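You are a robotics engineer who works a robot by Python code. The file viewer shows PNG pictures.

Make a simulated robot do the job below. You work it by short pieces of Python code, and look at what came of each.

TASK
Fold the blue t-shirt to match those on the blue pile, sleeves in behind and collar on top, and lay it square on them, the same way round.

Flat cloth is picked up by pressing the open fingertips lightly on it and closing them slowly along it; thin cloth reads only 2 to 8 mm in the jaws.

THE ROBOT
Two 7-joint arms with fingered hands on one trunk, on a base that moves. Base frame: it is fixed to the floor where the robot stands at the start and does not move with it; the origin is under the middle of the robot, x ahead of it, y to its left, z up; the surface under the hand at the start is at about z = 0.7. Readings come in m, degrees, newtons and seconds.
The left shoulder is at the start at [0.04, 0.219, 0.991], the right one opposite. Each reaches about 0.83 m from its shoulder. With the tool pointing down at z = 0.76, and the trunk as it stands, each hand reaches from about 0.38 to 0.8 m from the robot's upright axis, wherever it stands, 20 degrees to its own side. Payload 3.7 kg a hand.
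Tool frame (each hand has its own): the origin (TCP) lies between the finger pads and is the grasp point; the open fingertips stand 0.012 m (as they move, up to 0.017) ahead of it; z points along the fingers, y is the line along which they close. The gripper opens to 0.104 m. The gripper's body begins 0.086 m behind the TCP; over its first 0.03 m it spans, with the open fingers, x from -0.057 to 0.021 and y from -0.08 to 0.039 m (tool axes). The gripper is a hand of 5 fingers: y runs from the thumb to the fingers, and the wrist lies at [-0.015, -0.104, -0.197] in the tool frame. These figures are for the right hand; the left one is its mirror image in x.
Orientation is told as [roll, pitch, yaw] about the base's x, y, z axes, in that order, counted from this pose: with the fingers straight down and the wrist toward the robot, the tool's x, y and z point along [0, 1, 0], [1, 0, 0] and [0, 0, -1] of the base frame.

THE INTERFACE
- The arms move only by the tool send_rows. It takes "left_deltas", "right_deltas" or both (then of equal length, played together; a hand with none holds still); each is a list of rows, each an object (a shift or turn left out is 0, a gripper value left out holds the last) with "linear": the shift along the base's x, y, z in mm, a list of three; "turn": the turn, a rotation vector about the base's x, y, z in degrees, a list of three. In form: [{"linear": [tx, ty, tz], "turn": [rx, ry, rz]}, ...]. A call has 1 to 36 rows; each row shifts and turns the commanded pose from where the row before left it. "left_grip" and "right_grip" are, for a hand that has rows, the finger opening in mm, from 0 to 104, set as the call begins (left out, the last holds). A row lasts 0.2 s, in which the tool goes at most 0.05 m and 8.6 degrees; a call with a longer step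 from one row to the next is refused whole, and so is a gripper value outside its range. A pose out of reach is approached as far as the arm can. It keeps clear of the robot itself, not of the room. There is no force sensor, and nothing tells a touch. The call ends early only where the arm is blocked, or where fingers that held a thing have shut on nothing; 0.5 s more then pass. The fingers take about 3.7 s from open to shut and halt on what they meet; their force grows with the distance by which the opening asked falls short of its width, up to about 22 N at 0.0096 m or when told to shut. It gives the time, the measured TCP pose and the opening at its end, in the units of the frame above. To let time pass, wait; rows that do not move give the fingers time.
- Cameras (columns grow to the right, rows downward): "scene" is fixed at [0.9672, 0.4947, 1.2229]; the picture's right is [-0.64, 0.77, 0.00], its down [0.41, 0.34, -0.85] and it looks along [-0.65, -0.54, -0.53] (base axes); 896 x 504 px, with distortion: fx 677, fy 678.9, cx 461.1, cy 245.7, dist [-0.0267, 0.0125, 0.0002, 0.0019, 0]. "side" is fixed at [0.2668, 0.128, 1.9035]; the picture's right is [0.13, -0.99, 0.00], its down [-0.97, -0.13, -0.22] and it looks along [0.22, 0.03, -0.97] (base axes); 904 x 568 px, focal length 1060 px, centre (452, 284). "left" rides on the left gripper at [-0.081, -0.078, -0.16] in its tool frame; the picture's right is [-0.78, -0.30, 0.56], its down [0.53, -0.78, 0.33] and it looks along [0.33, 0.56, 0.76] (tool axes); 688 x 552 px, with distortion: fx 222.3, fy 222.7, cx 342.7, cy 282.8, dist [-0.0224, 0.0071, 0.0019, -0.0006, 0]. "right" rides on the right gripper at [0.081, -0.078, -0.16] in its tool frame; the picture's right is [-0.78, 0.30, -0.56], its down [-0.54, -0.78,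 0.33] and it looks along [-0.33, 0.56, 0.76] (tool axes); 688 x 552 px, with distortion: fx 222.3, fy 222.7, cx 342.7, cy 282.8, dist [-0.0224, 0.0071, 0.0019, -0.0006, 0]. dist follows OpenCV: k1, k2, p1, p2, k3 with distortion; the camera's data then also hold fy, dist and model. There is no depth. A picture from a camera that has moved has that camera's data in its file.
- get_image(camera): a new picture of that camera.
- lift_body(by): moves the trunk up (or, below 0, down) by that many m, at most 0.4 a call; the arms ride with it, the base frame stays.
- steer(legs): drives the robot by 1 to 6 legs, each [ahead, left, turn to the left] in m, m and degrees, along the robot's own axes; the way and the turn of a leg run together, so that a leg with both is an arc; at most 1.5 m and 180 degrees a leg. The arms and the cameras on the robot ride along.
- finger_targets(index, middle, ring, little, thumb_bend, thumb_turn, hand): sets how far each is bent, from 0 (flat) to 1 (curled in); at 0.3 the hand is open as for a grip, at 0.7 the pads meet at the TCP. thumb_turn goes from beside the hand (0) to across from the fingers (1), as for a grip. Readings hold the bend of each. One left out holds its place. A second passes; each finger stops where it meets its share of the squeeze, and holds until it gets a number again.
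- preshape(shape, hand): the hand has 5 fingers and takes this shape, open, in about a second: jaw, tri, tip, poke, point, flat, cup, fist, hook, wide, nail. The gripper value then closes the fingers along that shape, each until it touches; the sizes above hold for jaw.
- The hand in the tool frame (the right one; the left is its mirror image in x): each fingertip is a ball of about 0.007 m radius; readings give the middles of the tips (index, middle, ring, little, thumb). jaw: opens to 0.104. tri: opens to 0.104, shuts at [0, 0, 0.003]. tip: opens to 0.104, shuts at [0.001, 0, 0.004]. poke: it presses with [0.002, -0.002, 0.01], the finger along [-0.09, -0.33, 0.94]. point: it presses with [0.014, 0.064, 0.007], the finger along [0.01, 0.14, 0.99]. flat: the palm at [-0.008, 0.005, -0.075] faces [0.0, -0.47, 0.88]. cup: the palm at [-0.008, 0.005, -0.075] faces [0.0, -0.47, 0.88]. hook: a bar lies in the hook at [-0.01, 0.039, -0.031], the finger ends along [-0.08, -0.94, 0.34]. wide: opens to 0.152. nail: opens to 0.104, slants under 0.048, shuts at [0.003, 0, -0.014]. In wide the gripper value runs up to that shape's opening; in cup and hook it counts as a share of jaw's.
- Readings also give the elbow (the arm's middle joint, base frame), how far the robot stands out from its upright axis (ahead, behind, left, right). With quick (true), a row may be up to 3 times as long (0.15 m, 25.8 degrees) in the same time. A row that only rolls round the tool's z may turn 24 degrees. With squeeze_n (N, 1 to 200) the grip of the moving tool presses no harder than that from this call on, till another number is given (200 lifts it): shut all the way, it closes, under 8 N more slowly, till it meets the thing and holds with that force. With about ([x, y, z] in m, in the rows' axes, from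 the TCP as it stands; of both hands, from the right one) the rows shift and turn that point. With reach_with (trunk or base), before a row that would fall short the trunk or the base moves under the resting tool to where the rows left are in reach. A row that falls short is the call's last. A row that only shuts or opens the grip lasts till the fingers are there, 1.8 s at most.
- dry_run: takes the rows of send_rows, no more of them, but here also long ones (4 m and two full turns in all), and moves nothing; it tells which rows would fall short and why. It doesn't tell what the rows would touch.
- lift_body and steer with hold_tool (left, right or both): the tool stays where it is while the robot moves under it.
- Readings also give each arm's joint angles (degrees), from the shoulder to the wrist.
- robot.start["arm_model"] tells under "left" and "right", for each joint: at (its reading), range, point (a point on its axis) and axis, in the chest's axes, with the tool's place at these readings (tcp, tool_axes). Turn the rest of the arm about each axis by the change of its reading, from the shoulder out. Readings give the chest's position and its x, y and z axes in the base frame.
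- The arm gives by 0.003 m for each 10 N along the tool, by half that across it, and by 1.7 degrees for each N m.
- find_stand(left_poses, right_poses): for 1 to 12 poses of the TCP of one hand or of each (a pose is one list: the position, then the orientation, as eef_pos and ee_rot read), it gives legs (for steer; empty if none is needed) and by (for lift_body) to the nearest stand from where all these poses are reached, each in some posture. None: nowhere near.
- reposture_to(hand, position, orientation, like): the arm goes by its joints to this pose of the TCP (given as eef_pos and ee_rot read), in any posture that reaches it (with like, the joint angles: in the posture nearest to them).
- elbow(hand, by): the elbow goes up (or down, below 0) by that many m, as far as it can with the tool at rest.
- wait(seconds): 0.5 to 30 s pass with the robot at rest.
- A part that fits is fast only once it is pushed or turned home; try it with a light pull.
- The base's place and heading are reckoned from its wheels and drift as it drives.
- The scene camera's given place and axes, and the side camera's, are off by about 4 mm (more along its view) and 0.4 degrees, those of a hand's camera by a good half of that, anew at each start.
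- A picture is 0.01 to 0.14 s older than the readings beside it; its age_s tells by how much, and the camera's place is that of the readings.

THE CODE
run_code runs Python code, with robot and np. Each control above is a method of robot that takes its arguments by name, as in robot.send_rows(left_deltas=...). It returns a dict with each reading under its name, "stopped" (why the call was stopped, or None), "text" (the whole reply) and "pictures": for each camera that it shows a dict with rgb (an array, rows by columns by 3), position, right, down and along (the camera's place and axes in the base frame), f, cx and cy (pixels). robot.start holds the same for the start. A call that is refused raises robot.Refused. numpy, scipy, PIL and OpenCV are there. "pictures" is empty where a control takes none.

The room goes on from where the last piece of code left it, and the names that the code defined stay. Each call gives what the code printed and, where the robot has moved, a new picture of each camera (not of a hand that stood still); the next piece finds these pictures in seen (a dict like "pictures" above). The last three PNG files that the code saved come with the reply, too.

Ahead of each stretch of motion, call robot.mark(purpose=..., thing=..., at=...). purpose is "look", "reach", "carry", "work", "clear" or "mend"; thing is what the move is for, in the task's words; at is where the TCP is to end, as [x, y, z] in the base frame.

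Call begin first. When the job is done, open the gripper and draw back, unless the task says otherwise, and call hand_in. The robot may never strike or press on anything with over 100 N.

Request:
begin()

```text
The code runs in /workdir/runs/start0.
time: 0.0
left_eef_pos: [0.4611, 0.3676, 0.9621]
left_ee_rot: [-0.2, 0.3, -0.3]
left_width: 0.1037
left_shape: jaw
left_bend: [0.3, 0.3, 0.3, 0.3, 0.3, 0.97]
left_fingertips: [[-0.0063, 0.0576, 0.0037], [0.011, 0.059, 0.0034], [0.028, 0.0601, 0.0002], [0.0428, 0.0567, -0.0186], [-0.0002, -0.0595, 0.0019]]
left_joint angles: [77.7, 69.2, -40.1, 107.3, 76.0, -97.0, 29.9]
left_elbow: [0.1649, 0.511, 0.9799]
right_eef_pos: [0.4472, -0.0695, 0.9206]
right_ee_rot: [-0.2, 0.3, 0.2]
right_width: 0.1037
right_shape: jaw
right_bend: [0.3, 0.3, 0.3, 0.3, 0.3, 0.97]
right_fingertips: [[0.0061, 0.0576, 0.0029], [-0.0108, 0.0584, 0.0043], [-0.0279, 0.0592, 0.0005], [-0.0429, 0.057, -0.0187], [-0.0002, -0.0584, 0.002]]
right_joint angles: [103.9, 32.2, -79.8, 116.7, -108.3, 96.4, -98.5]
right_elbow: [0.3101, -0.3709, 1.062]
trunk travel left (down, up): [-0.228, 0.243]
robot x, y, heading: [-0.0022, 0.0003, -0.3]
stands out: [0.54, 0.43, 0.59, 0.44]
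chest position: [0.0012, 0.0012, 0.9907]
chest axes: [[1.0, 0.0, -0.0012], [0.0, 1.0, -0.0013], [0.0012, 0.0013, 1.0]]
at 0 s; pictures: scene, right, left, side
```

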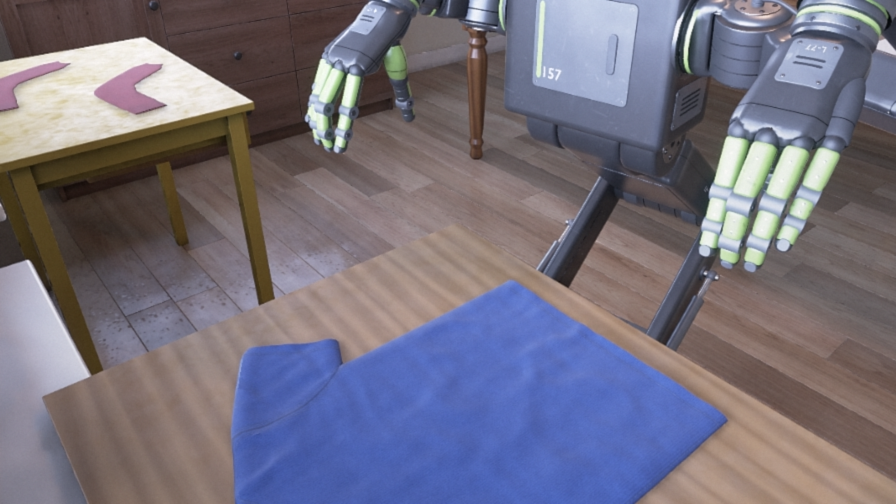

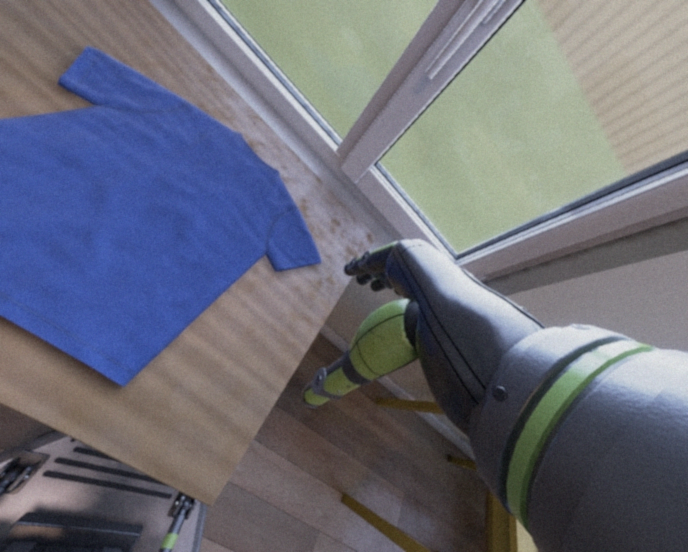

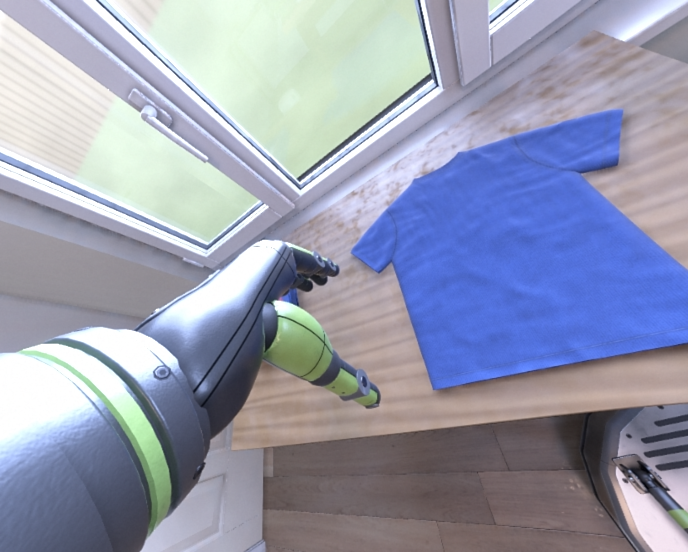

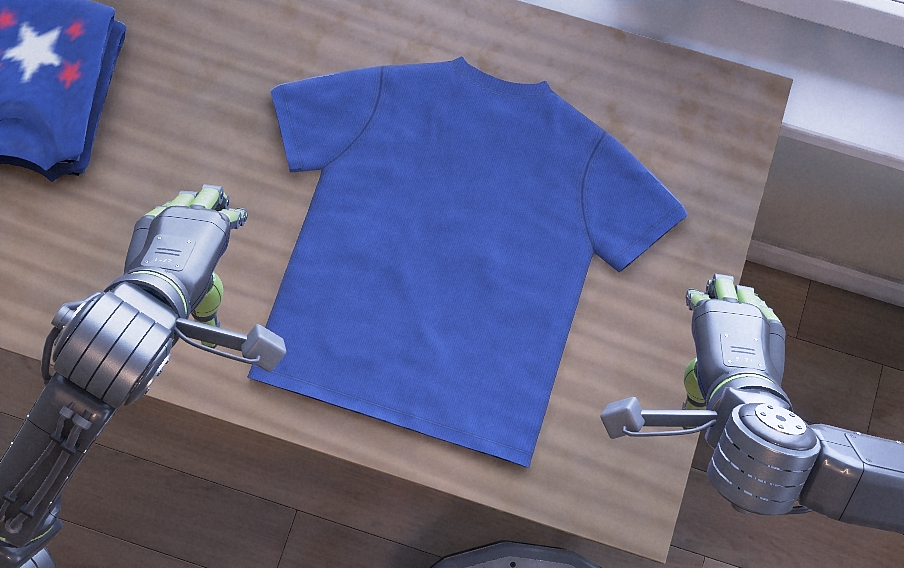

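```python
import cv2, os
from PIL import Image
S=robot.start
print(S.keys())
for k,p in S['pictures'].items():
    print(k,{a:(b if a!='rgb' else b.shape) for a,b in p.items()})
print(S['arm_model'])
def cam(p):
    R=np.array([p['right'],p['down'],p['along']]).T
    K=np.array([[p['f'],0,p['cx']],[0,p.get('fy',p['f']),p['cy']],[0,0,1]],float)
    d=np.array(p.get('dist',[0]*5),float)
    return R,np.array(p['position'],float),K,d
def ray(p,uv):
    R,t,K,d=cam(p)
    n=cv2.undistortPoints(np.array(uv,float).reshape(-1,1,2),K,d).reshape(-1,2)
    v=np.c_[n,np.ones(len(n))]@R.T
    return t,v
def onz(p,uv,z):
    t,v=ray(p,uv)
    return t+v*((z-t[2])/v[:,2])[:,None]
def proj(p,P):
    R,t,K,d=cam(p)
    Q=(np.array(P,float).reshape(-1,3)-t)@R
    uv,_=cv2.projectPoints(Q,np.zeros(3),np.zeros(3),K,d)
    return uv.reshape(-1,2),Q[:,2]
def tri(obs):
    A=np.zeros((3,3));b=np.zeros(3);L=[]
    for p,uv in obs:
        t,v=ray(p,[uv]);v=v[0]/np.linalg.norm(v[0]);M=np.eye(3)-np.outer(v,v);A+=M;b+=M@t;L.append((t,M))
    X=np.linalg.solve(A,b)
    return X,[round(float(np.linalg.norm(M@(X-t))),4) for t,M in L]
def ortho(p,z,x0=0.2,x1=1.1,y0=-0.3,y1=1.1,res=0.001,grid=True):
    xs=np.arange(x1,x0,-res);ys=np.arange(y1,y0,-res)
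    Y,X=np.meshgrid(ys,xs)
    P=np.stack([X,Y,np.full_like(X,z)],-1).reshape(-1,3)
    R,t,K,d=cam(p);Q=(P-t)@R
    zz=np.where(Q[:,2]>1e-3,Q[:,2],1e-3);a=Q[:,0]/zz;b=Q[:,1]/zz;r2=a*a+b*b
    k=1+d[0]*r2+d[1]*r2*r2+d[4]*r2**3
    u=a*k+2*d[2]*a*b+d[3]*(r2+2*a*a);v=b*k+d[2]*(r2+2*b*b)+2*d[3]*a*b
    u=u*K[0,0]+K[0,2];v=v*K[1,1]+K[1,2]
    bad=(Q[:,2]<=1e-3)|(r2>6);u[bad]=-10
    im=cv2.remap(np.ascontiguousarray(p['rgb']),u.reshape(X.shape).astype('f4'),v.reshape(X.shape).astype('f4'),cv2.INTER_CUBIC)
    if grid:
        ov=im.copy()
        for x in np.arange(np.ceil(x0*20)/20,x1,0.05):
            r=int(round((x1-x)/res));cv2.line(ov,(0,r),(im.shape[1],r),(255,255,0),1);cv2.putText(im,'%.2f'%x,(2,r-2),0,0.4,(255,255,255),1);cv2.putText(ov,'%.2f'%x,(2,r-2),0,0.4,(255,255,255),1)
        for y in np.arange(np.ceil(y0*20)/20,y1,0.05):
            c=int(round((y1-y)/res));cv2.line(ov,(c,0),(c,im.shape[0]),(255,255,0),1);cv2.putText(im,'%.2f'%y,(c+2,12),0,0.4,(255,255,255),1);cv2.putText(ov,'%.2f'%y,(c+2,12),0,0.4,(255,255,255),1)
        im=cv2.addWeighted(im,0.75,ov,0.25,0)
    return im
def save(im,n): Image.fromarray(im).save(n)
P0=S['pictures']
def crop(p,u0,v0,u1,v1,s=4):
    return cv2.resize(p['rgb'][v0:v1,u0:u1],None,fx=s,fy=s,interpolation=cv2.INTER_CUBIC)
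save(crop(P0['side'],0,0,200,220,5),'a.png')
save(ortho(P0['side'],0.7),'b.png')
print(tri([(P0['side'],(529,467)),(P0['scene'],(512,280)),(P0['right'],(123,387))]))
print(tri([(P0['side'],(249,378)),(P0['scene'],(727,420)),(P0['left'],(434,390))]))
print(tri([(P0['side'],(666,563)),(P0['scene'],(451,224)),(P0['right'],(213,505))]))
print(tri([(P0['side'],(793,79)),(P0['scene'],(43,397)),(P0['left'],(594,31))]))
print(tri([(P0['side'],(687,215)),(P0['scene'],(246,349)),(P0['left'],(623,110)),(P0['right'],(320,263))]))
print(tri([(P0['side'],(620,271)),(P0['scene'],(337,340)),(P0['left'],(619,165)),(P0['right'],(276,271))]))
```

```text
dict_keys(['stopped', 'text', 'time', 'left_eef_pos', 'left_ee_rot', 'left_width', 'left_shape', 'left_bend', 'left_fingertips', 'left_joint angles', 'left_elbow', 'right_eef_pos', 'right_ee_rot', 'right_width', 'right_shape', 'right_bend', 'right_fingertips', 'right_joint angles', 'right_elbow', 'trunk travel left (down, up)', 'robot x, y, heading', 'stands out', 'chest position', 'chest axes', 'pictures', 'arm_model'])
scene {'position': array([0.9672, 0.4947, 1.2229]), 'right': array([-0.6379,  0.7701,  0.    ]), 'down': array([ 0.4077,  0.3377, -0.8484]), 'along': array([-0.6533, -0.5412, -0.5294]), 'f': 677.0, 'cx': 461.1, 'cy': 245.7, 'fy': 678.9, 'dist': array([-0.0267,  0.0125,  0.0002,  0.0019,  0.    ]), 'model': 'radial', 'age_s': 0.047, 'rgb': (504, 896, 3)}
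right {'position': array([0.3702, 0.0119, 1.0787]), 'right': array([ 0.3013, -0.7725,  0.559 ]), 'down': array([-0.7766, -0.539 , -0.3262]), 'along': array([ 0.5533, -0.3359, -0.7622]), 'f': 222.3, 'cx': 342.7, 'cy': 282.8, 'fy': 222.7, 'dist': array([-0.0224,  0.0071,  0.0019, -0.0006,  0.    ]), 'model': 'radial', 'age_s': 0.043, 'rgb': (552, 688, 3)}
left {'position': array([0.3839, 0.2878, 1.1218]), 'right': array([-0.3021, -0.7765, -0.553 ]), 'down': array([-0.7756,  0.5376, -0.3311]), 'along': array([ 0.5543,  0.3288, -0.7646]), 'f': 222.3, 'cx': 342.7, 'cy': 282.8, 'fy': 222.7, 'dist': array([-0.0224,  0.0071,  0.0019, -0.0006,  0.    ]), 'model': 'radial', 'age_s': 0.035, 'rgb': (552, 688, 3)}
side {'position': array([0.2668, 0.128 , 1.9035]), 'right': array([ 0.1341, -0.991 ,  0.    ]), 'down': array([-0.9659, -0.1307, -0.2236]), 'along': array([ 0.2216,  0.03  , -0.9747]), 'f': 1059.9, 'cx': 452.0, 'cy': 284.0, 'age_s': 0.04, 'rgb': (568, 904, 3)}
{'left': {'at': [77.69, 69.18, -40.14, 107.27, 76.02, -96.95, 29.86], 'range': [[-66.0, 170.0], [-23.0, 147.0], [-147.0, 147.0], [2.0, 144.0], [-164.0, 164.0], [-115.0, 115.0], [-172.0, 172.0]], 'point': [[0.0389, 0.1494, 0.0008], [0.0389, 0.2179, 0.0009], [0.0719, 0.3068, -0.0062], [0.1641, 0.5098, -0.0102], [0.2327, 0.4797, 0.0495], [0.3549, 0.3808, 0.1716], [0.3879, 0.3806, 0.1275]], 'axis': [[0.0, -1.0, -0.0013], [0.212, -0.0012, 0.9773], [-0.3474, -0.9348, 0.0742], [0.5616, -0.2708, -0.7818], [-0.614, 0.497, -0.6132], [-0.4025, -0.8654, -0.2984], [-0.5996, 0.003, 0.8003]], 'slides': [False, False, False, False, False, False, False], 'tcp': [0.4588, 0.3652, -0.026], 'tool_axes': [[0.0047, 1.0, -0.0002], [1.0, -0.0047, -0.0027], [-0.0027, -0.0002, -1.0]]}, 'right': {'at': [103.91, 32.15, -79.8, 116.71, -108.27, 96.44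, -98.47], 'range': [[-66.0, 170.0], [-23.0, 147.0], [-147.0, 147.0], [2.0, 144.0], [-164.0, 164.0], [-115.0, 115.0], [-172.0, 172.0]], 'point': [[0.0389, -0.1519, 0.0004], [0.0389, -0.2204, 0.0004], [0.117, -0.2711, 0.0198], [0.3088, -0.3726, 0.071], [0.332, -0.2825, 0.0938], [0.3413, -0.0867, 0.1288], [0.3742, -0.0867, 0.0848]], 'axis': [[0.0, -1.0, -0.0013], [0.2416, 0.0012, -0.9704], [0.8215, -0.5325, 0.2038], [-0.3292, -0.151, 0.9321], [0.0467, 0.9833, 0.1758], [-0.7924, 0.1436, -0.5929], [0.5991, 0.0006, -0.8006]], 'slides': [False, False, False, False, False, False, False], 'tcp': [0.445, -0.0717, -0.0688], 'tool_axes': [[-0.0034, 1.0, -0.0018], [1.0, 0.0034, -0.0033], [-0.0033, -0.0018, -1.0]]}}
(array([0.3405515 , 0.05799406, 0.69441724]), [0.0077, 0.0062, 0.0016])
(array([0.4021188 , 0.38556738, 0.69292296]), [0.0042, 0.0025, 0.0025])
(array([ 0.25886363, -0.11064326,  0.68213915]), [0.0032, 0.0018, 0.005])
(array([ 0.85010618, -0.21235981,  0.69020635]), [0.005, 0.0056, 0.001])
(array([ 0.65852918, -0.09473985,  0.69654295]), [0.0057, 0.0018, 0.0019, 0.0055])
(array([ 0.57972882, -0.02283182,  0.69914815]), [0.0052, 0.0027, 0.0018, 0.0035])
at 0 s; pictures: a.png, b.png
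```

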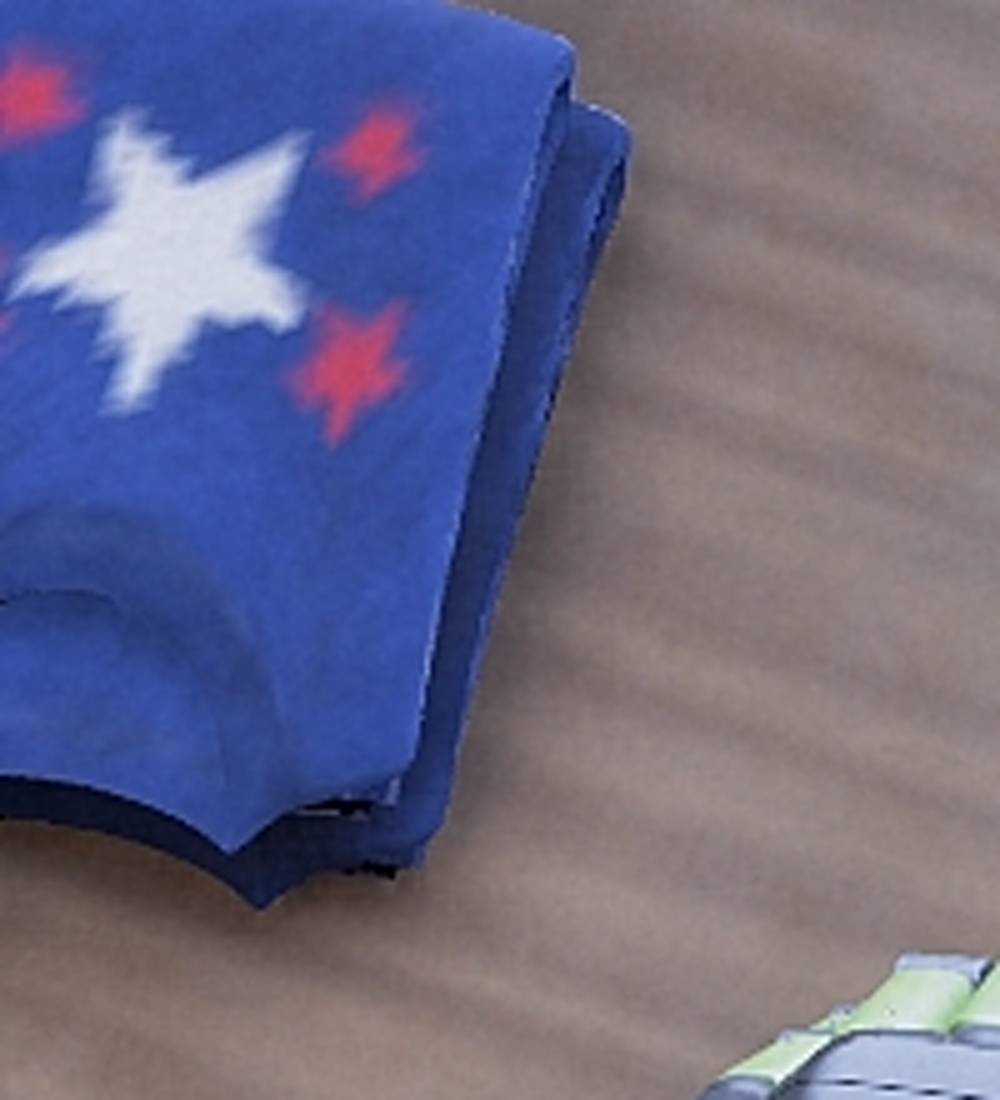

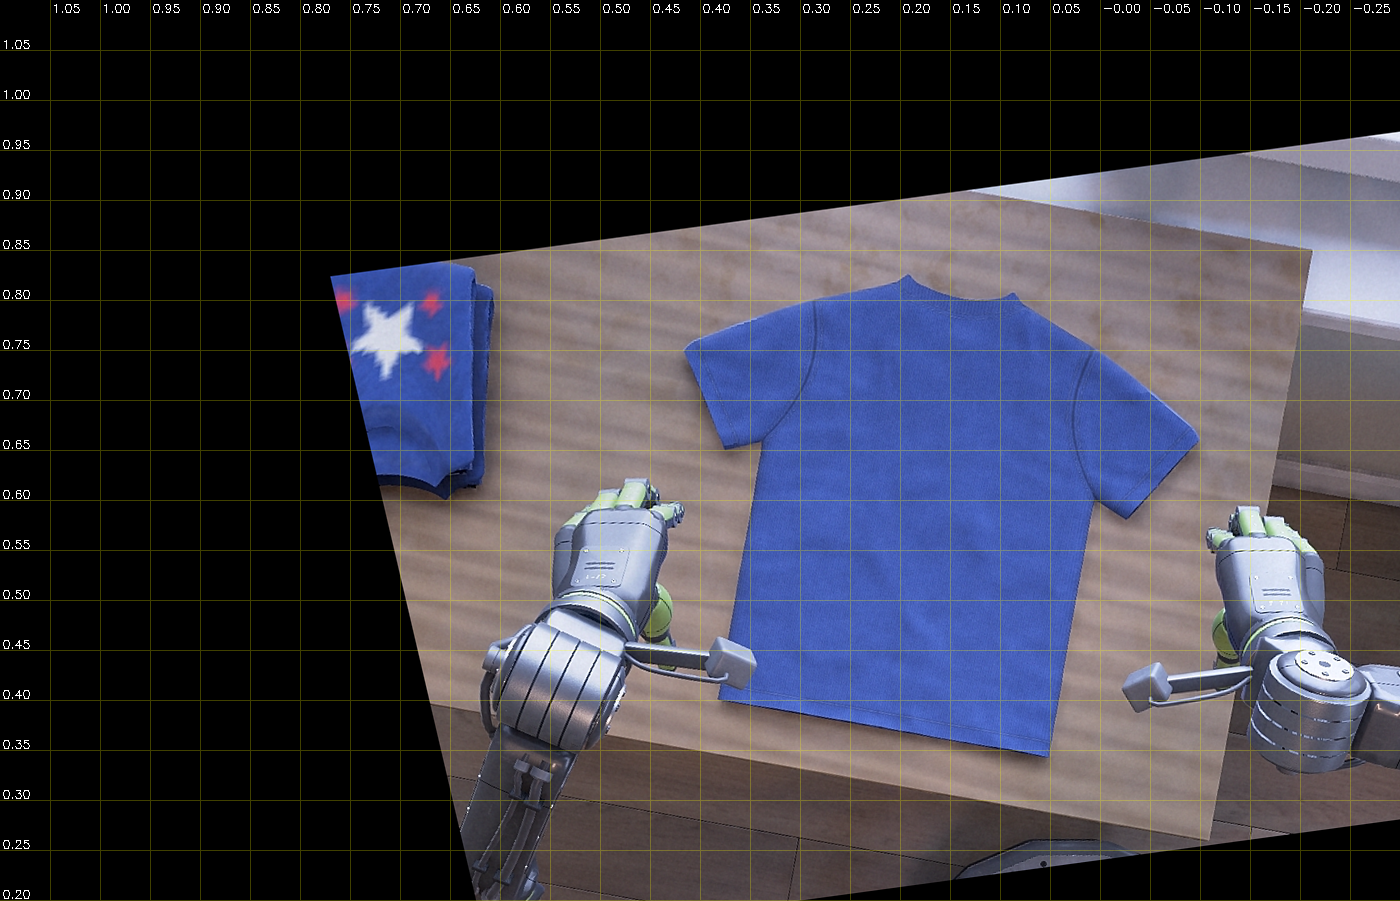

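```python
from scipy.spatial.transform import Rotation as Ro
from scipy.optimize import least_squares
a=ortho(P0['scene'],0.695,0.25,0.9,-0.25,0.5,0.001)
b=ortho(P0['left'],0.695,0.25,0.9,-0.25,0.5,0.001)
c=ortho(P0['right'],0.695,0.25,0.9,-0.25,0.5,0.001)
d=ortho(P0['side'],0.695,0.25,0.9,-0.25,0.5,0.001)
save(np.vstack([np.hstack([a,b]),np.hstack([c,d])]),'a.png')
save(crop(P0['scene'],200,260,560,500,4),'b.png')
save(crop(P0['left'],240,220,400,340,6),'c.png')
help(robot.send_rows)
print([m for m in dir(robot) if not m.startswith('_')])
```

```text
Help on function call in module __main__:

call(**given)

['Refused', 'start']
at 0 s; pictures: a.png, b.png, c.png
```

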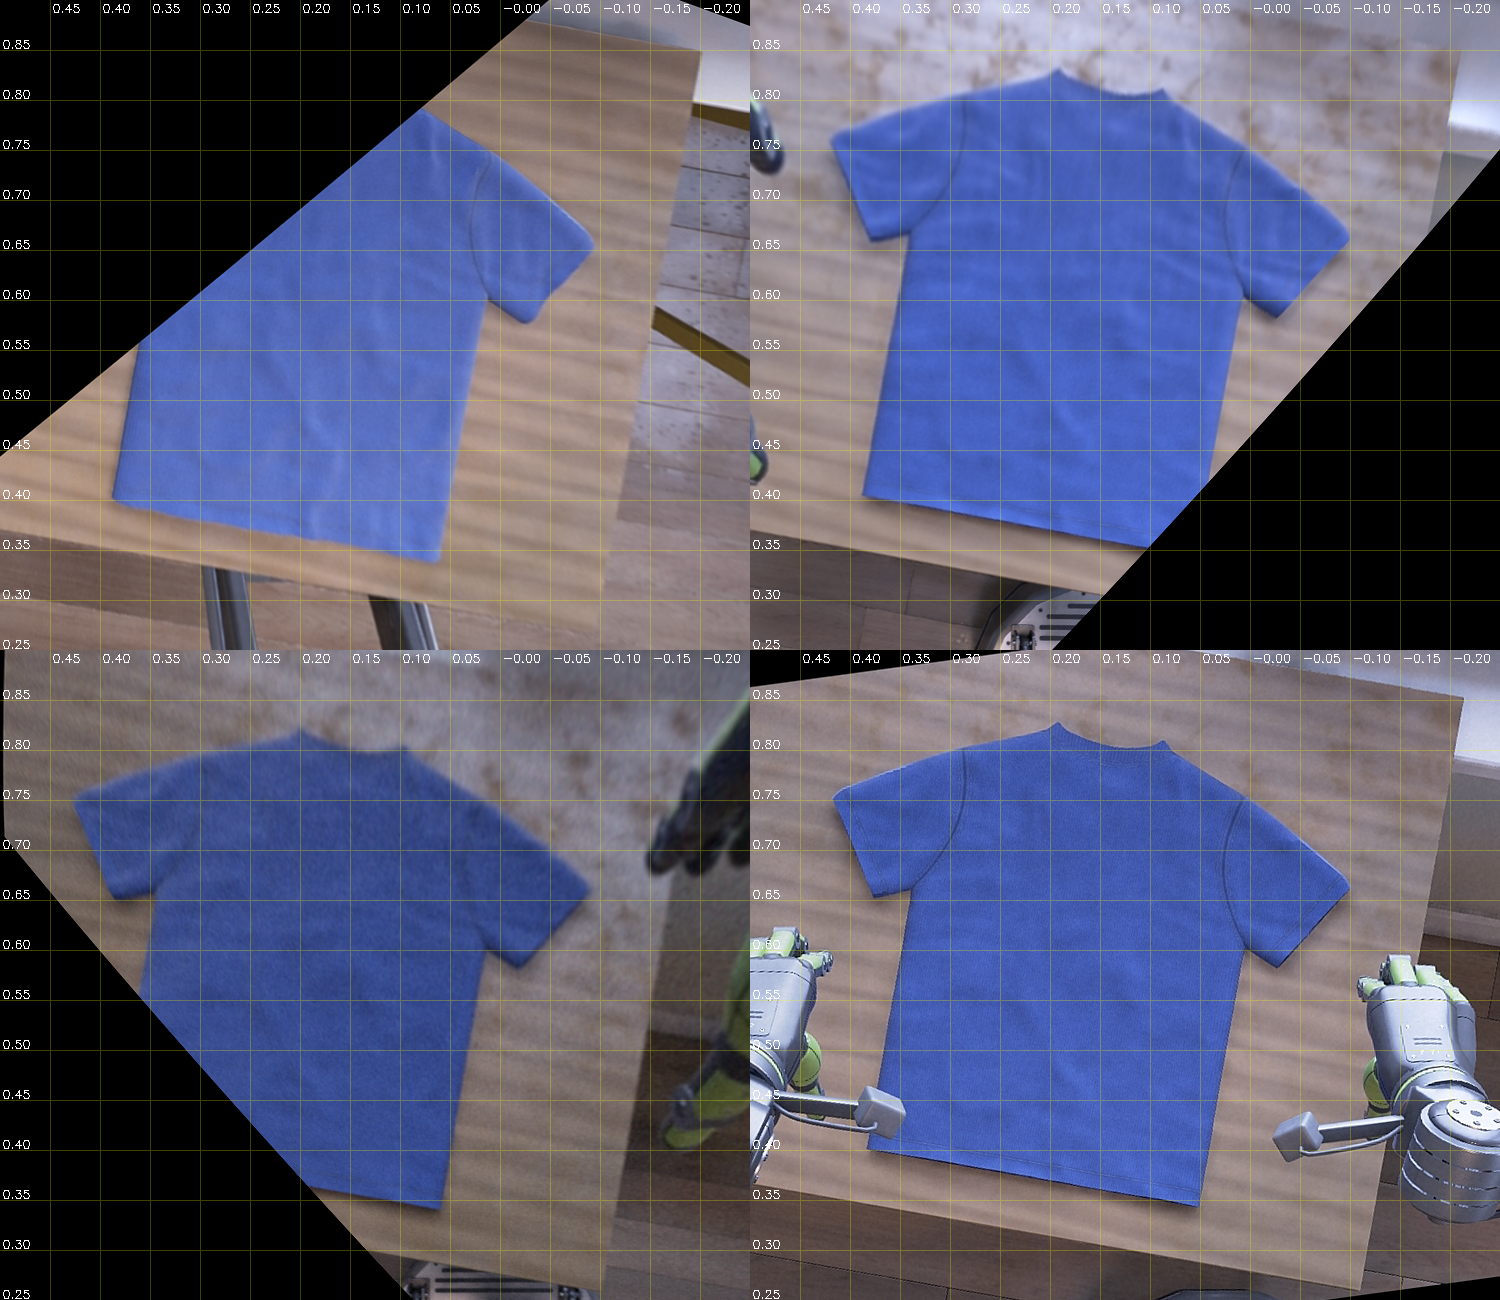

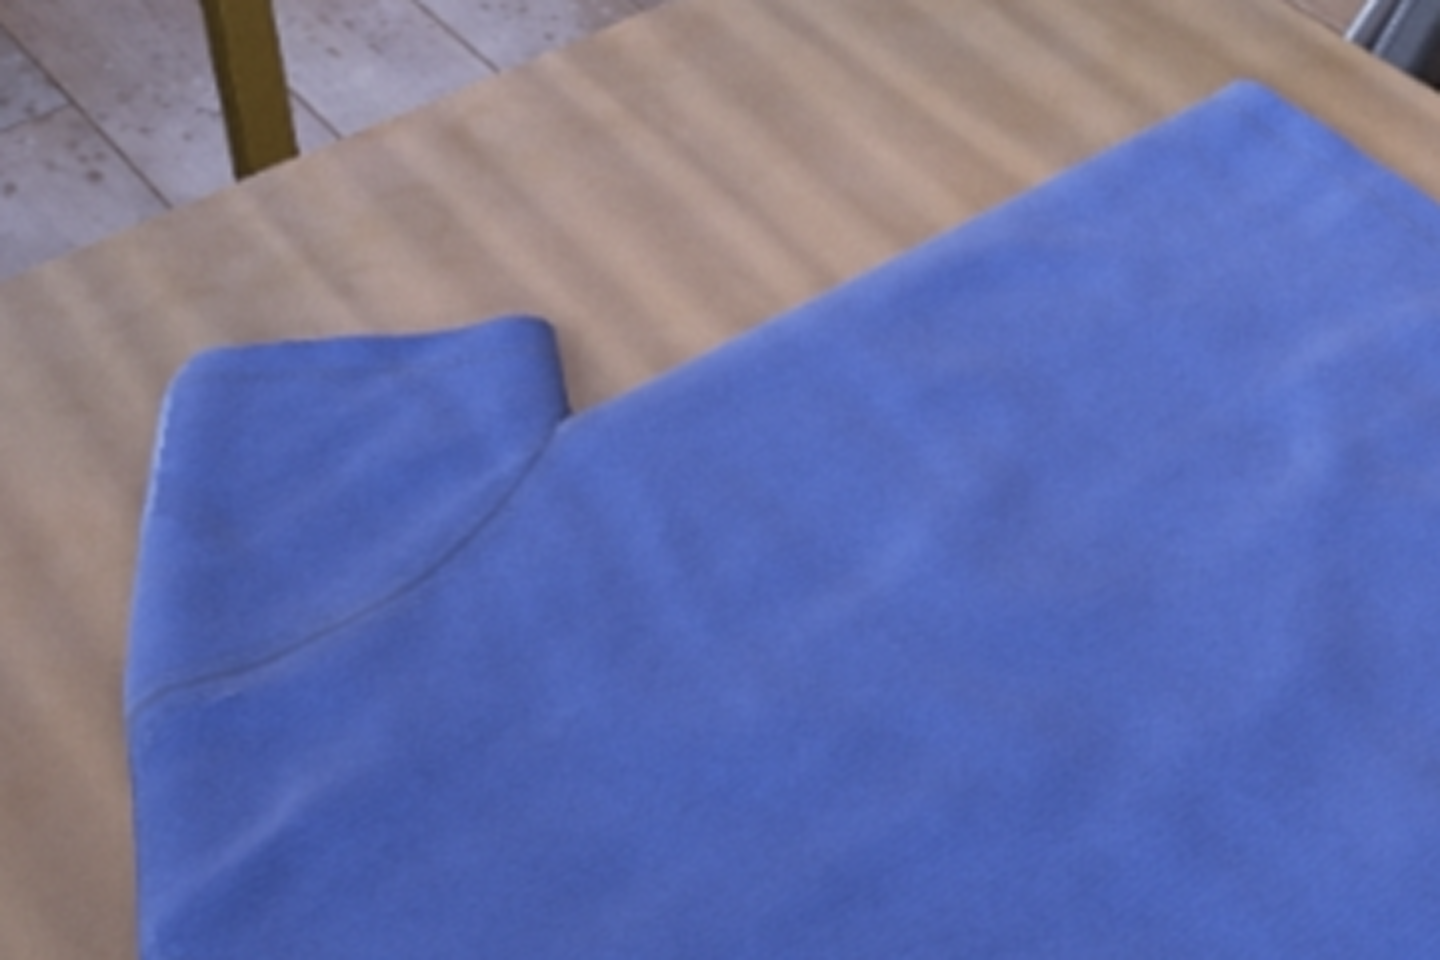

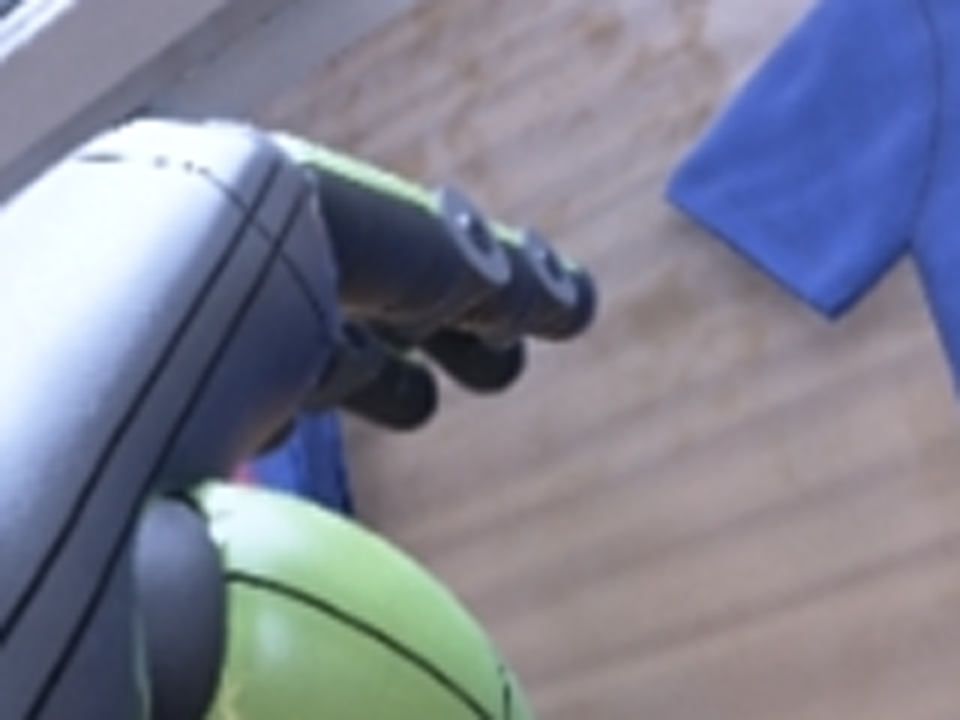

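```python
AM=S['arm_model']
R0=np.array([[0,1,0],[1,0,0],[0,0,-1.]]).T
def Rtool(rpy): return Ro.from_euler('xyz',rpy,degrees=True).as_matrix()@R0
def rpy_of(R): return Ro.from_matrix(R@R0.T).as_euler('xyz',degrees=True)
def fk(h,q,full=False):
    m=AM[h];R=np.eye(3);t=np.zeros(3);pts=[]
    for i in range(7):
        a=np.array(m['axis'][i]);a=a/np.linalg.norm(a);p=np.array(m['point'][i])
        pts.append(R@p+t)
        Ri=Ro.from_rotvec(a*np.radians(q[i]-m['at'][i])).as_matrix()
        t=R@(p-Ri@p)+t;R=R@Ri
    P=R@np.array(m['tcp'])+t;Rt=R@np.array(m['tool_axes']).T
    return (P,Rt,np.array(pts)) if full else (P,Rt)
def ik(h,P,Rt,q0,w=0.0003):
    rg=np.array(AM[h]['range']);lo,hi=rg[:,0]+2,rg[:,1]-2
    q0=np.clip(q0,lo+.1,hi-.1)
    def f(q):
        p,R=fk(h,q)
        return np.r_[(p-P)*10,Ro.from_matrix(R@Rt.T).as_rotvec()*2,(q-q0)*w]
    r=least_squares(f,q0,bounds=(lo,hi))
    return r.x,np.linalg.norm(r.fun[:3])/10,np.degrees(np.linalg.norm(r.fun[3:6])/2)
# shirt frame
O=np.array([0.3725,0.220]);TH=np.radians(-10.1)
U=np.array([np.cos(TH),np.sin(TH)]);V=np.array([-np.sin(TH),np.cos(TH)])
def W(u,v,z): return np.r_[O+u*U+v*V,z]
def UV(P): 
    P=np.atleast_2d(P);d=P[:,:2]-O;return np.c_[d@U,d@V]
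def test(h,seq,su=-0.33,sv=0,cz=0.991):
    q=np.array(AM[h]['at'],float)
    for (u,v,z,r,p,y) in seq:
        q,e,er=ik(h,np.array([u-su,v-sv,z-cz]),Rtool([r,p,y]),q)
        el=fk(h,q,True)[2][3]+[su,sv,cz]
        print(h,(u,v,z,r,p,y),np.round(q),'err %.3f %.1f'%(e,er),'elbow',np.round(el,2))
print('fold 1')
test('left',[(0.08,0.1,0.85,0,0,-45),(0.015,-0.16,0.71,0,0,-90),(0.015,-0.09,0.78,0,0,-90),(0.015,0,0.72,0,0,-90)])
test('right',[(0.33,-0.25,0.71,0,0,0),(0.33,-0.09,0.87,0,0,0),(0.33,0.08,0.72,0,0,0),(0.33,0.08,0.72,0,0,30),(0.33,0.08,0.72,0,0,70)])
print('fold 2')
test('right',[(0.08,-0.1,0.85,0,0,45),(0.015,0.16,0.71,0,0,90),(0.015,0.09,0.78,0,0,90),(0.015,0,0.72,0,0,90)])
print('fold 3')
test('right',[(0.42,-0.07,0.71,0,0,0),(0.22,-0.07,0.92,0,0,0),(0.02,-0.07,0.73,0,0,0),(0.02,-0.07,0.73,0,0,45),(0.02,-0.07,0.73,0,0,90),(0.42,-0.08,0.71,0,0,90),(0.42,-0.08,0.71,0,0,45)])
test('left',[(0.42,0.07,0.71,0,0,0),(0.22,0.07,0.92,0,0,0),(0.02,0.07,0.73,0,0,0),(0.02,0.07,0.73,0,0,-45),(0.02,0.07,0.73,0,0,-90),(0.42,0.08,0.71,0,0,-90),(0.42,0.08,0.71,0,0,-45)])
for n,uv in dict(hemR=(529,467),hemL=(249,378),pitR=(594,253),slR=(620,271),tipR=(687,215),shR=(605,131),nkR=(546,81),nkL=(462,57),shL=(383,66),tipL=(271,91),slL=(290,171),pitL=(322,169)).items():
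    print(n,np.round(UV(onz(P0['side'],[uv],0.697)),3))
pp=onz(P0['side'],[(46,170),(82,155),(114,10),(90,0),(0,155),(33,52),(52,181),(85,172),(126,26)],0.725);print(np.round(pp,3))
```

```text
fold 1
left (0.08, 0.1, 0.85, 0, 0, -45) [ 68.  45. -51. 126.  72. -84.  27.] err 0.000 0.0 elbow [-0.07  0.43  0.91]
left (0.015, -0.16, 0.71, 0, 0, -90) [ 60.   5. -74.  98.  65. -68.  -5.] err 0.000 0.0 elbow [-0.01  0.23  0.84]
left (0.015, -0.09, 0.78, 0, 0, -90) [ 65.  16. -67. 111.  74. -76.  -3.] err 0.000 0.0 elbow [-0.01  0.29  0.87]
left (0.015, 0, 0.72, 0, 0, -90) [ 56.  33. -66. 118.  76. -70. -14.] err 0.000 0.0 elbow [-0.06  0.38  0.85]
right (0.33, -0.25, 0.71, 0, 0, 0) [  81.   38.  -90.   69. -118.   52. -139.] err 0.000 0.0 elbow [-0.03 -0.4   0.95]
right (0.33, -0.09, 0.87, 0, 0, 0) [  97.   19.  -87.   65. -114.   72. -130.] err 0.000 0.0 elbow [ 0.01 -0.3   1.03]
right (0.33, 0.08, 0.72, 0, 0, 0) [  83.  -12.  -94.   34. -122.   60. -123.] err 0.000 0.0 elbow [ 0.01 -0.13  0.95]
right (0.33, 0.08, 0.72, 0, 0, 30) [  81.   -6.  -86.   36. -110.   50. -164.] err 0.000 0.0 elbow [ 0.02 -0.17  0.94]
right (0.33, 0.08, 0.72, 0, 0, 70) [  96.    3. -122.   62.  -90.   21. -170.] err 0.033 20.4 elbow [ 0.03 -0.22  1.01]
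fold 2
right (0.08, -0.1, 0.85, 0, 0, 45) [  90.   52.  -78.  126. -102.   68. -148.] err 0.000 0.0 elbow [-0.08 -0.46  1.  ]
right (0.015, 0.16, 0.71, 0, 0, 90) [ 100.    1. -116.   99.  -91.   26. -170.] err 0.001 1.0 elbow [ 0.02 -0.21  1.04]
right (0.015, 0.09, 0.78, 0, 0, 90) [ 105.   17. -109.  113.  -90.   35. -170.] err 0.005 3.1 elbow [ 0.01 -0.29  1.07]
right (0.015, 0, 0.72, 0, 0, 90) [ 122.   13. -145.  119. -162.   -5.  -99.] err 0.003 1.1 elbow [-0.02 -0.28  1.14]
fold 3
right (0.42, -0.07, 0.71, 0, 0, 0) [  81.   -9.  -84.    8. -113.   45. -157.] err 0.009 2.2 elbow [ 0.02 -0.15  0.95]
right (0.22, -0.07, 0.92, 0, 0, 0) [ 101.   27.  -82.   94. -113.   88. -114.] err 0.000 0.0 elbow [-0.   -0.34  1.05]
right (0.02, -0.07, 0.73, 0, 0, 0) [  79.   32.  -96.  138. -141.  100.  -76.] err 0.000 0.0 elbow [-0.02 -0.37  0.93]
right (0.02, -0.07, 0.73, 0, 0, 45) [  84.   48.  -99.  136. -132.   59. -126.] err 0.000 0.0 elbow [-0.07 -0.44  0.96]
right (0.02, -0.07, 0.73, 0, 0, 90) [ 123.   30. -145.  128. -103.    8. -170.] err 0.012 6.8 elbow [-0.05 -0.37  1.13]
right (0.42, -0.08, 0.71, 0, 0, 90) [  84.    3. -145.   11. -162.  -59. -105.] err 0.052 22.0 elbow [ 0.02 -0.23  0.94]
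right (0.42, -0.08, 0.71, 0, 0, 45) [  88.    5. -145.   26. -162.  -33.  -74.] err 0.021 16.1 elbow [ 0.03 -0.24  0.96]
left (0.42, 0.07, 0.71, 0, 0, 0) [ 80.  -9. -66.   8.  50. -46.  22.] err 0.009 2.2 elbow [0.02 0.15 0.95]
left (0.22, 0.07, 0.92, 0, 0, 0) [  88.   23.  -63.   94.   55. -100.   59.] err 0.000 0.0 elbow [0.01 0.33 0.99]
left (0.02, 0.07, 0.73, 0, 0, 0) [  61.   32.  -79.  139.   32. -109.   91.] err 0.000 0.0 elbow [-0.04  0.37  0.86]
left (0.02, 0.07, 0.73, 0, 0, -45) [ 64.  49. -77. 137.  48. -69.  43.] err 0.000 0.0 elbow [-0.09  0.44  0.9 ]
left (0.02, 0.07, 0.73, 0, 0, -90) [ 61.  47. -69. 121.  87. -65. -23.] err 0.000 0.0 elbow [-0.09  0.44  0.89]
left (0.42, 0.08, 0.71, 0, 0, -90) [ 81.   0. -64.   8. 100. -65. -91.] err 0.056 16.9 elbow [0.02 0.2  0.95]
left (0.42, 0.08, 0.71, 0, 0, -45) [ 80.  -2. -69.   7.  94. -48. -46.] err 0.023 6.2 elbow [0.02 0.19 0.95]
hemR [[ 0.001 -0.171]]
hemL [[-0.001  0.163]]
pitR [[ 0.262 -0.172]]
slR [[ 0.251 -0.207]]
tipR [[ 0.341 -0.264]]
shR [[ 0.413 -0.142]]
nkR [[ 0.453 -0.056]]
nkL [[0.452 0.051]]
shL [[0.411 0.14 ]]
tipL [[0.338 0.259]]
slL [[0.248 0.203]]
pitL [[0.263 0.167]]
[[0.607 0.653 0.725]
 [0.63  0.615 0.725]
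 [0.818 0.616 0.725]
 [0.827 0.648 0.725]
 [0.618 0.711 0.725]
 [0.751 0.701 0.725]
 [0.594 0.643 0.725]
 [0.61  0.607 0.725]
 [0.799 0.597 0.725]]
at 0 s; pictures: none, as the robot has not moved
```

```python
last=S
def pose(h,r=None):
    r=r or last
    return np.array(r[h+'_eef_pos'],float),Rtool(r[h+'_ee_rot'])
def Rx(a): return Ro.from_euler('x',a,degrees=True).as_matrix()
def Ry(a): return Ro.from_euler('y',a,degrees=True).as_matrix()
def Rz(a): return Ro.from_euler('z',a,degrees=True).as_matrix()
def rows_of(start,poses):
    out=[];p,R=start
    for p2,R2 in poses:
        out.append({'linear':[round(float(x),2) for x in (p2-p)*1000],'turn':[round(float(x),3) for x in Ro.from_matrix(R2@R.T).as_rotvec(degrees=True)]})
        p,R=p2,R2
    return out
def rel(u,v,z,yaw,lean=0,pitch=0,su=-0.32,sv=0):
    # lean>0: hand body leans to the left
    return np.array([u-su,v-sv,z]),Rz(yaw)@Rx(-lean)@Ry(pitch)@R0
def dry(L=None,R=None):
    kw={}
    if L: kw['left_deltas']=rows_of(pose('left'),L)
    if R: kw['right_deltas']=rows_of(pose('right'),R)
    r=robot.dry_run(**kw);print(r['text'][:900]);print('--');return r
r=dry([rel(0.02,-0.155,0.76,-15),rel(0.02,-0.155,0.71,-15),rel(0.02,-0.09,0.77,-15,20),rel(0.02,-0.02,0.73,-15,45)],
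      [rel(0.33,-0.245,0.76,-15,-20),rel(0.33,-0.245,0.71,-15,-20),rel(0.33,-0.09,0.86,0,0),rel(0.33,0.07,0.73,15,10)])
print(r.keys())
r=dry([rel(0.02,-0.155,0.76,0),rel(0.02,-0.155,0.71,0),rel(0.02,-0.09,0.77,0,20),rel(0.02,-0.02,0.73,0,45)],
      [rel(0.33,-0.245,0.76,-15,-20),rel(0.33,-0.245,0.71,-15,-20),rel(0.33,-0.09,0.86,0,0),rel(0.33,0.07,0.73,15,20)])
r=dry([rel(0.33,0.245,0.76,15,20),rel(0.33,0.245,0.71,15,20),rel(0.33,0.09,0.86,0,0),rel(0.33,-0.07,0.73,-15,-10)],
      [rel(0.02,0.155,0.76,15),rel(0.02,0.155,0.71,15),rel(0.02,0.09,0.77,15,-20),rel(0.02,0.02,0.73,15,-45)])
r=dry([rel(0.42,0.07,0.76,0),rel(0.42,0.07,0.71,0),rel(0.22,0.07,0.92,0),rel(0.02,0.07,0.73,0)],
      [rel(0.42,-0.07,0.76,0),rel(0.42,-0.07,0.71,0),rel(0.22,-0.07,0.92,0),rel(0.02,-0.07,0.73,0)])
```

```text
every row is in reach
left fingertips at the last pose, as now bent (base frame): [[0.393, -0.042, 0.734], [0.397, -0.031, 0.721], [0.402, -0.017, 0.712], [0.405, 0.007, 0.715], [0.282, -0.007, 0.73]]
right fingertips at the last pose, as now bent (base frame): [[0.704, 0.089, 0.727], [0.709, 0.073, 0.729], [0.713, 0.058, 0.736], [0.714, 0.046, 0.757], [0.592, 0.054, 0.729]]
--
dict_keys(['stopped', 'text', 'every row is in reach', 'left fingertips at the last pose, as now bent (base frame)', 'right fingertips at the last pose, as now bent (base frame)', 'pictures'])
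every row is in reach
left fingertips at the last pose, as now bent (base frame): [[0.397, -0.027, 0.734], [0.398, -0.016, 0.721], [0.399, -0.001, 0.712], [0.396, 0.023, 0.715], [0.28, -0.022, 0.73]]
right fingertips at the last pose, as now bent (base frame): [[0.704, 0.089, 0.726], [0.709, 0.073, 0.731], [0.713, 0.059, 0.74], [0.713, 0.051, 0.763], [0.592, 0.053, 0.729]]
--
every row is in reach
left fingertips at the last pose, as now bent (base frame): [[0.704, -0.091, 0.728], [0.709, -0.075, 0.73], [0.714, -0.06, 0.736], [0.714, -0.048, 0.758], [0.592, -0.055, 0.729]]
right fingertips at the last pose, as now bent (base frame): [[0.393, 0.04, 0.733], [0.397, 0.03, 0.72], [0.401, 0.015, 0.711], [0.405, -0.008, 0.714], [0.282, 0.005, 0.729]]
--
left hand would fall short: row 2 (row 2: the arm is stretched; short by 0.019 m and 0.0 degrees; another posture of the arm reaches the last pose; with reach_with the robot looks for a place from which the rows are in reach)
right hand would fall short: row 2 (row 2: the arm is stretched; short by 0.019 m and 0.0 degrees; another posture of the arm reaches the last pose; with reach_with the robot looks for a place from which the rows are in reach)
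left fingertips at the last pose, as now bent (base frame): [[0.397, 0.063, 0.729], [0.398, 0.08, 0.728], [0.399, 0.097, 0.732], [0.396, 0.112, 0.751], [0.28, 0.069, 0.729]]
right fingertips at the last pose, as now bent (base frame): [[0.397, -0.065, 0.728], [0.398, -0.082, 0.727], [0.398, -0.099, 0.731], [0.396, -0.114, 0.75], [0.28, -0.071, 0.729]]
--
at 0 s; pictures: scene, side
```

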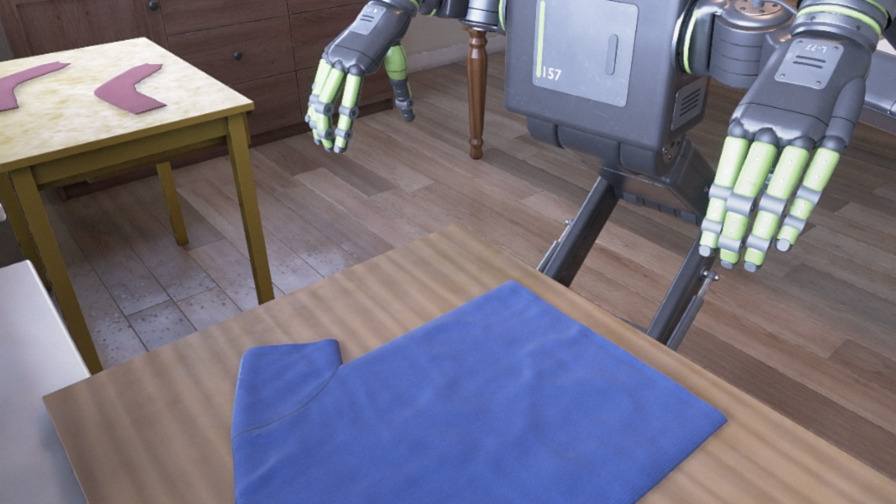

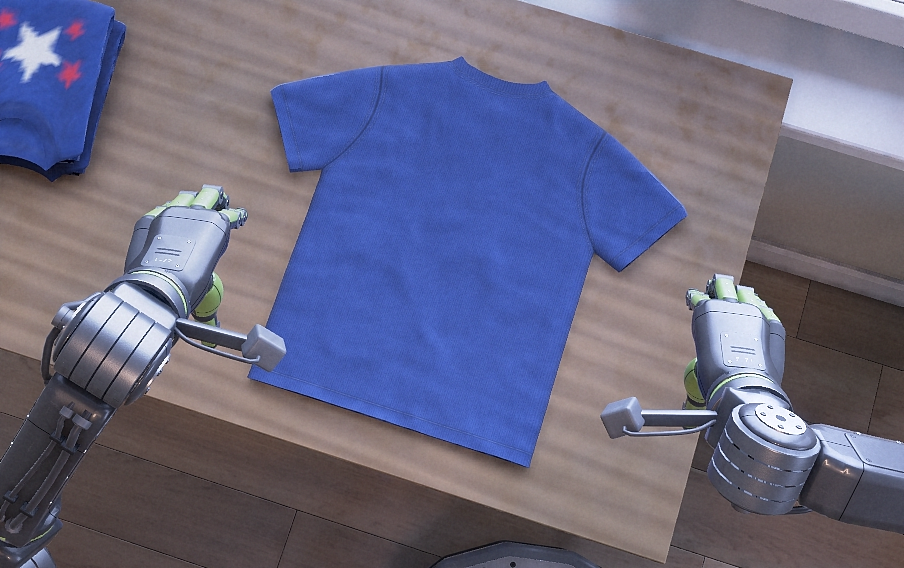

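```python
def ony(p,uv,y):
    t,v=ray(p,uv);return t+v*((y-t[1])/v[:,1])[:,None]
print(ony(P0['scene'],[(540,268),(600,180),(530,140)],-0.08))
print(ony(P0['scene'],[(648,335),(697,245),(640,175)],0.08))
print(tri([(P0['left'],(628,470)),(P0['right'],(25,470))]))
su=-0.295
def rl(*a,**k): return rel(*a,su=su,**k)
r=dry([rl(0.02,-0.155,0.76,-10),rl(0.02,-0.155,0.71,-10),rl(0.02,-0.09,0.77,-10,20),rl(0.02,-0.02,0.73,-10,45),rl(0.02,0.0,0.78,-10,45)],
      [rl(0.33,-0.245,0.76,-15,-20),rl(0.33,-0.245,0.71,-15,-20),rl(0.33,-0.09,0.86,0,0),rl(0.33,0.07,0.73,15,25),rl(0.33,0.07,0.78,15,25)])
r=dry([rl(0.33,0.245,0.76,15,20),rl(0.33,0.245,0.71,15,20),rl(0.33,0.09,0.86,0,0),rl(0.33,-0.07,0.73,-15,-25)],
      [rl(0.02,0.155,0.76,10),rl(0.02,0.155,0.71,10),rl(0.02,0.09,0.77,10,-20),rl(0.02,0.02,0.73,10,-45)])
r=dry([rl(0.42,0.07,0.76,0),rl(0.42,0.07,0.71,0),rl(0.22,0.07,0.92,0),rl(0.02,0.07,0.73,0)],
      [rl(0.42,-0.07,0.76,0),rl(0.42,-0.07,0.71,0),rl(0.22,-0.07,0.92,0),rl(0.02,-0.07,0.73,0)])
r=dry([rl(0.42,0.07,0.76,0),rl(0.42,0.07,0.71,0),rl(0.22,0.07,0.92,-15),rl(0.02,0.07,0.73,-30)],
      [rl(0.42,-0.07,0.76,0),rl(0.42,-0.07,0.71,0),rl(0.22,-0.07,0.92,15),rl(0.02,-0.07,0.73,30)])
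```

```text
[[ 0.03513609 -0.08        0.495677  ]
 [-0.17102201 -0.08        0.60487005]
 [ 0.09559239 -0.08        0.78000451]]
[[-0.16571631  0.08        0.28669107]
 [-0.36421353  0.08        0.41986522]
 [ 0.00557664  0.08        0.73240835]]
(array([0.11636173, 0.16732639, 0.18235007]), [0.0042, 0.0042])
left hand would fall short: row 5 (row 5: joint 4 at its end (1 is at the shoulder); short by 0.017 m and 0.0 degrees; the last pose is in reach with the trunk moved by 0.05 m; with reach_with the robot looks for a place from which the rows are in reach)
left fingertips at the last pose, as now bent (base frame): [[0.37, -0.017, 0.784], [0.373, -0.006, 0.771], [0.376, 0.008, 0.762], [0.378, 0.032, 0.765], [0.256, 0.008, 0.78]]
right fingertips at the last pose, as now bent (base frame): [[0.679, 0.088, 0.776], [0.684, 0.073, 0.782], [0.688, 0.06, 0.793], [0.687, 0.054, 0.816], [0.567, 0.053, 0.779]]
--
every row is in reach
left fingertips at the last pose, as now bent (base frame): [[0.679, -0.09, 0.726], [0.684, -0.075, 0.733], [0.688, -0.062, 0.743], [0.687, -0.056, 0.767], [0.567, -0.055, 0.73]]
right fingertips at the last pose, as now bent (base frame): [[0.37, 0.035, 0.733], [0.373, 0.024, 0.72], [0.376, 0.01, 0.711], [0.378, -0.014, 0.714], [0.256, 0.01, 0.729]]
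--
right hand would fall short: row 4 (row 4: joint 4 at its end (1 is at the shoulder); short by 0.006 m and 0.0 degrees; the last pose is in reach with the trunk moved by 0.05 m; with reach_with the robot looks for a place from which the rows are in reach)
left fingertips at the last pose, as now bent (base frame): [[0.372, 0.063, 0.729], [0.373, 0.08, 0.728], [0.374, 0.097, 0.732], [0.371, 0.112, 0.751], [0.255, 0.069, 0.729]]
right fingertips at the last pose, as now bent (base frame): [[0.372, -0.065, 0.728], [0.373, -0.082, 0.727], [0.373, -0.099, 0.731], [0.371, -0.114, 0.75], [0.255, -0.071, 0.729]]
--
left hand would fall short: row 4 (row 4: joint 4 at its end (1 is at the shoulder); short by 0.021 m and 1.0 degrees; the last pose is in reach with the trunk moved by 0.05 m; with reach_with the robot looks for a place from which the rows are in reach)
right hand would fall short: row 4 (row 4: joint 4 at its end (1 is at the shoulder); short by 0.022 m and 1.0 degrees; the last pose is in reach with the trunk moved by 0.05 m; with reach_with the robot looks for a place from which the rows are in reach)
left fingertips at the last pose, as now bent (base frame): [[0.361, 0.035, 0.729], [0.371, 0.049, 0.728], [0.38, 0.063, 0.732], [0.385, 0.078, 0.751], [0.263, 0.099, 0.729]]
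right fingertips at the last pose, as now bent (base frame): [[0.361, -0.037, 0.728], [0.371, -0.051, 0.727], [0.379, -0.066, 0.731], [0.385, -0.08, 0.75], [0.263, -0.1, 0.729]]
--
at 0 s; pictures: scene, side
```

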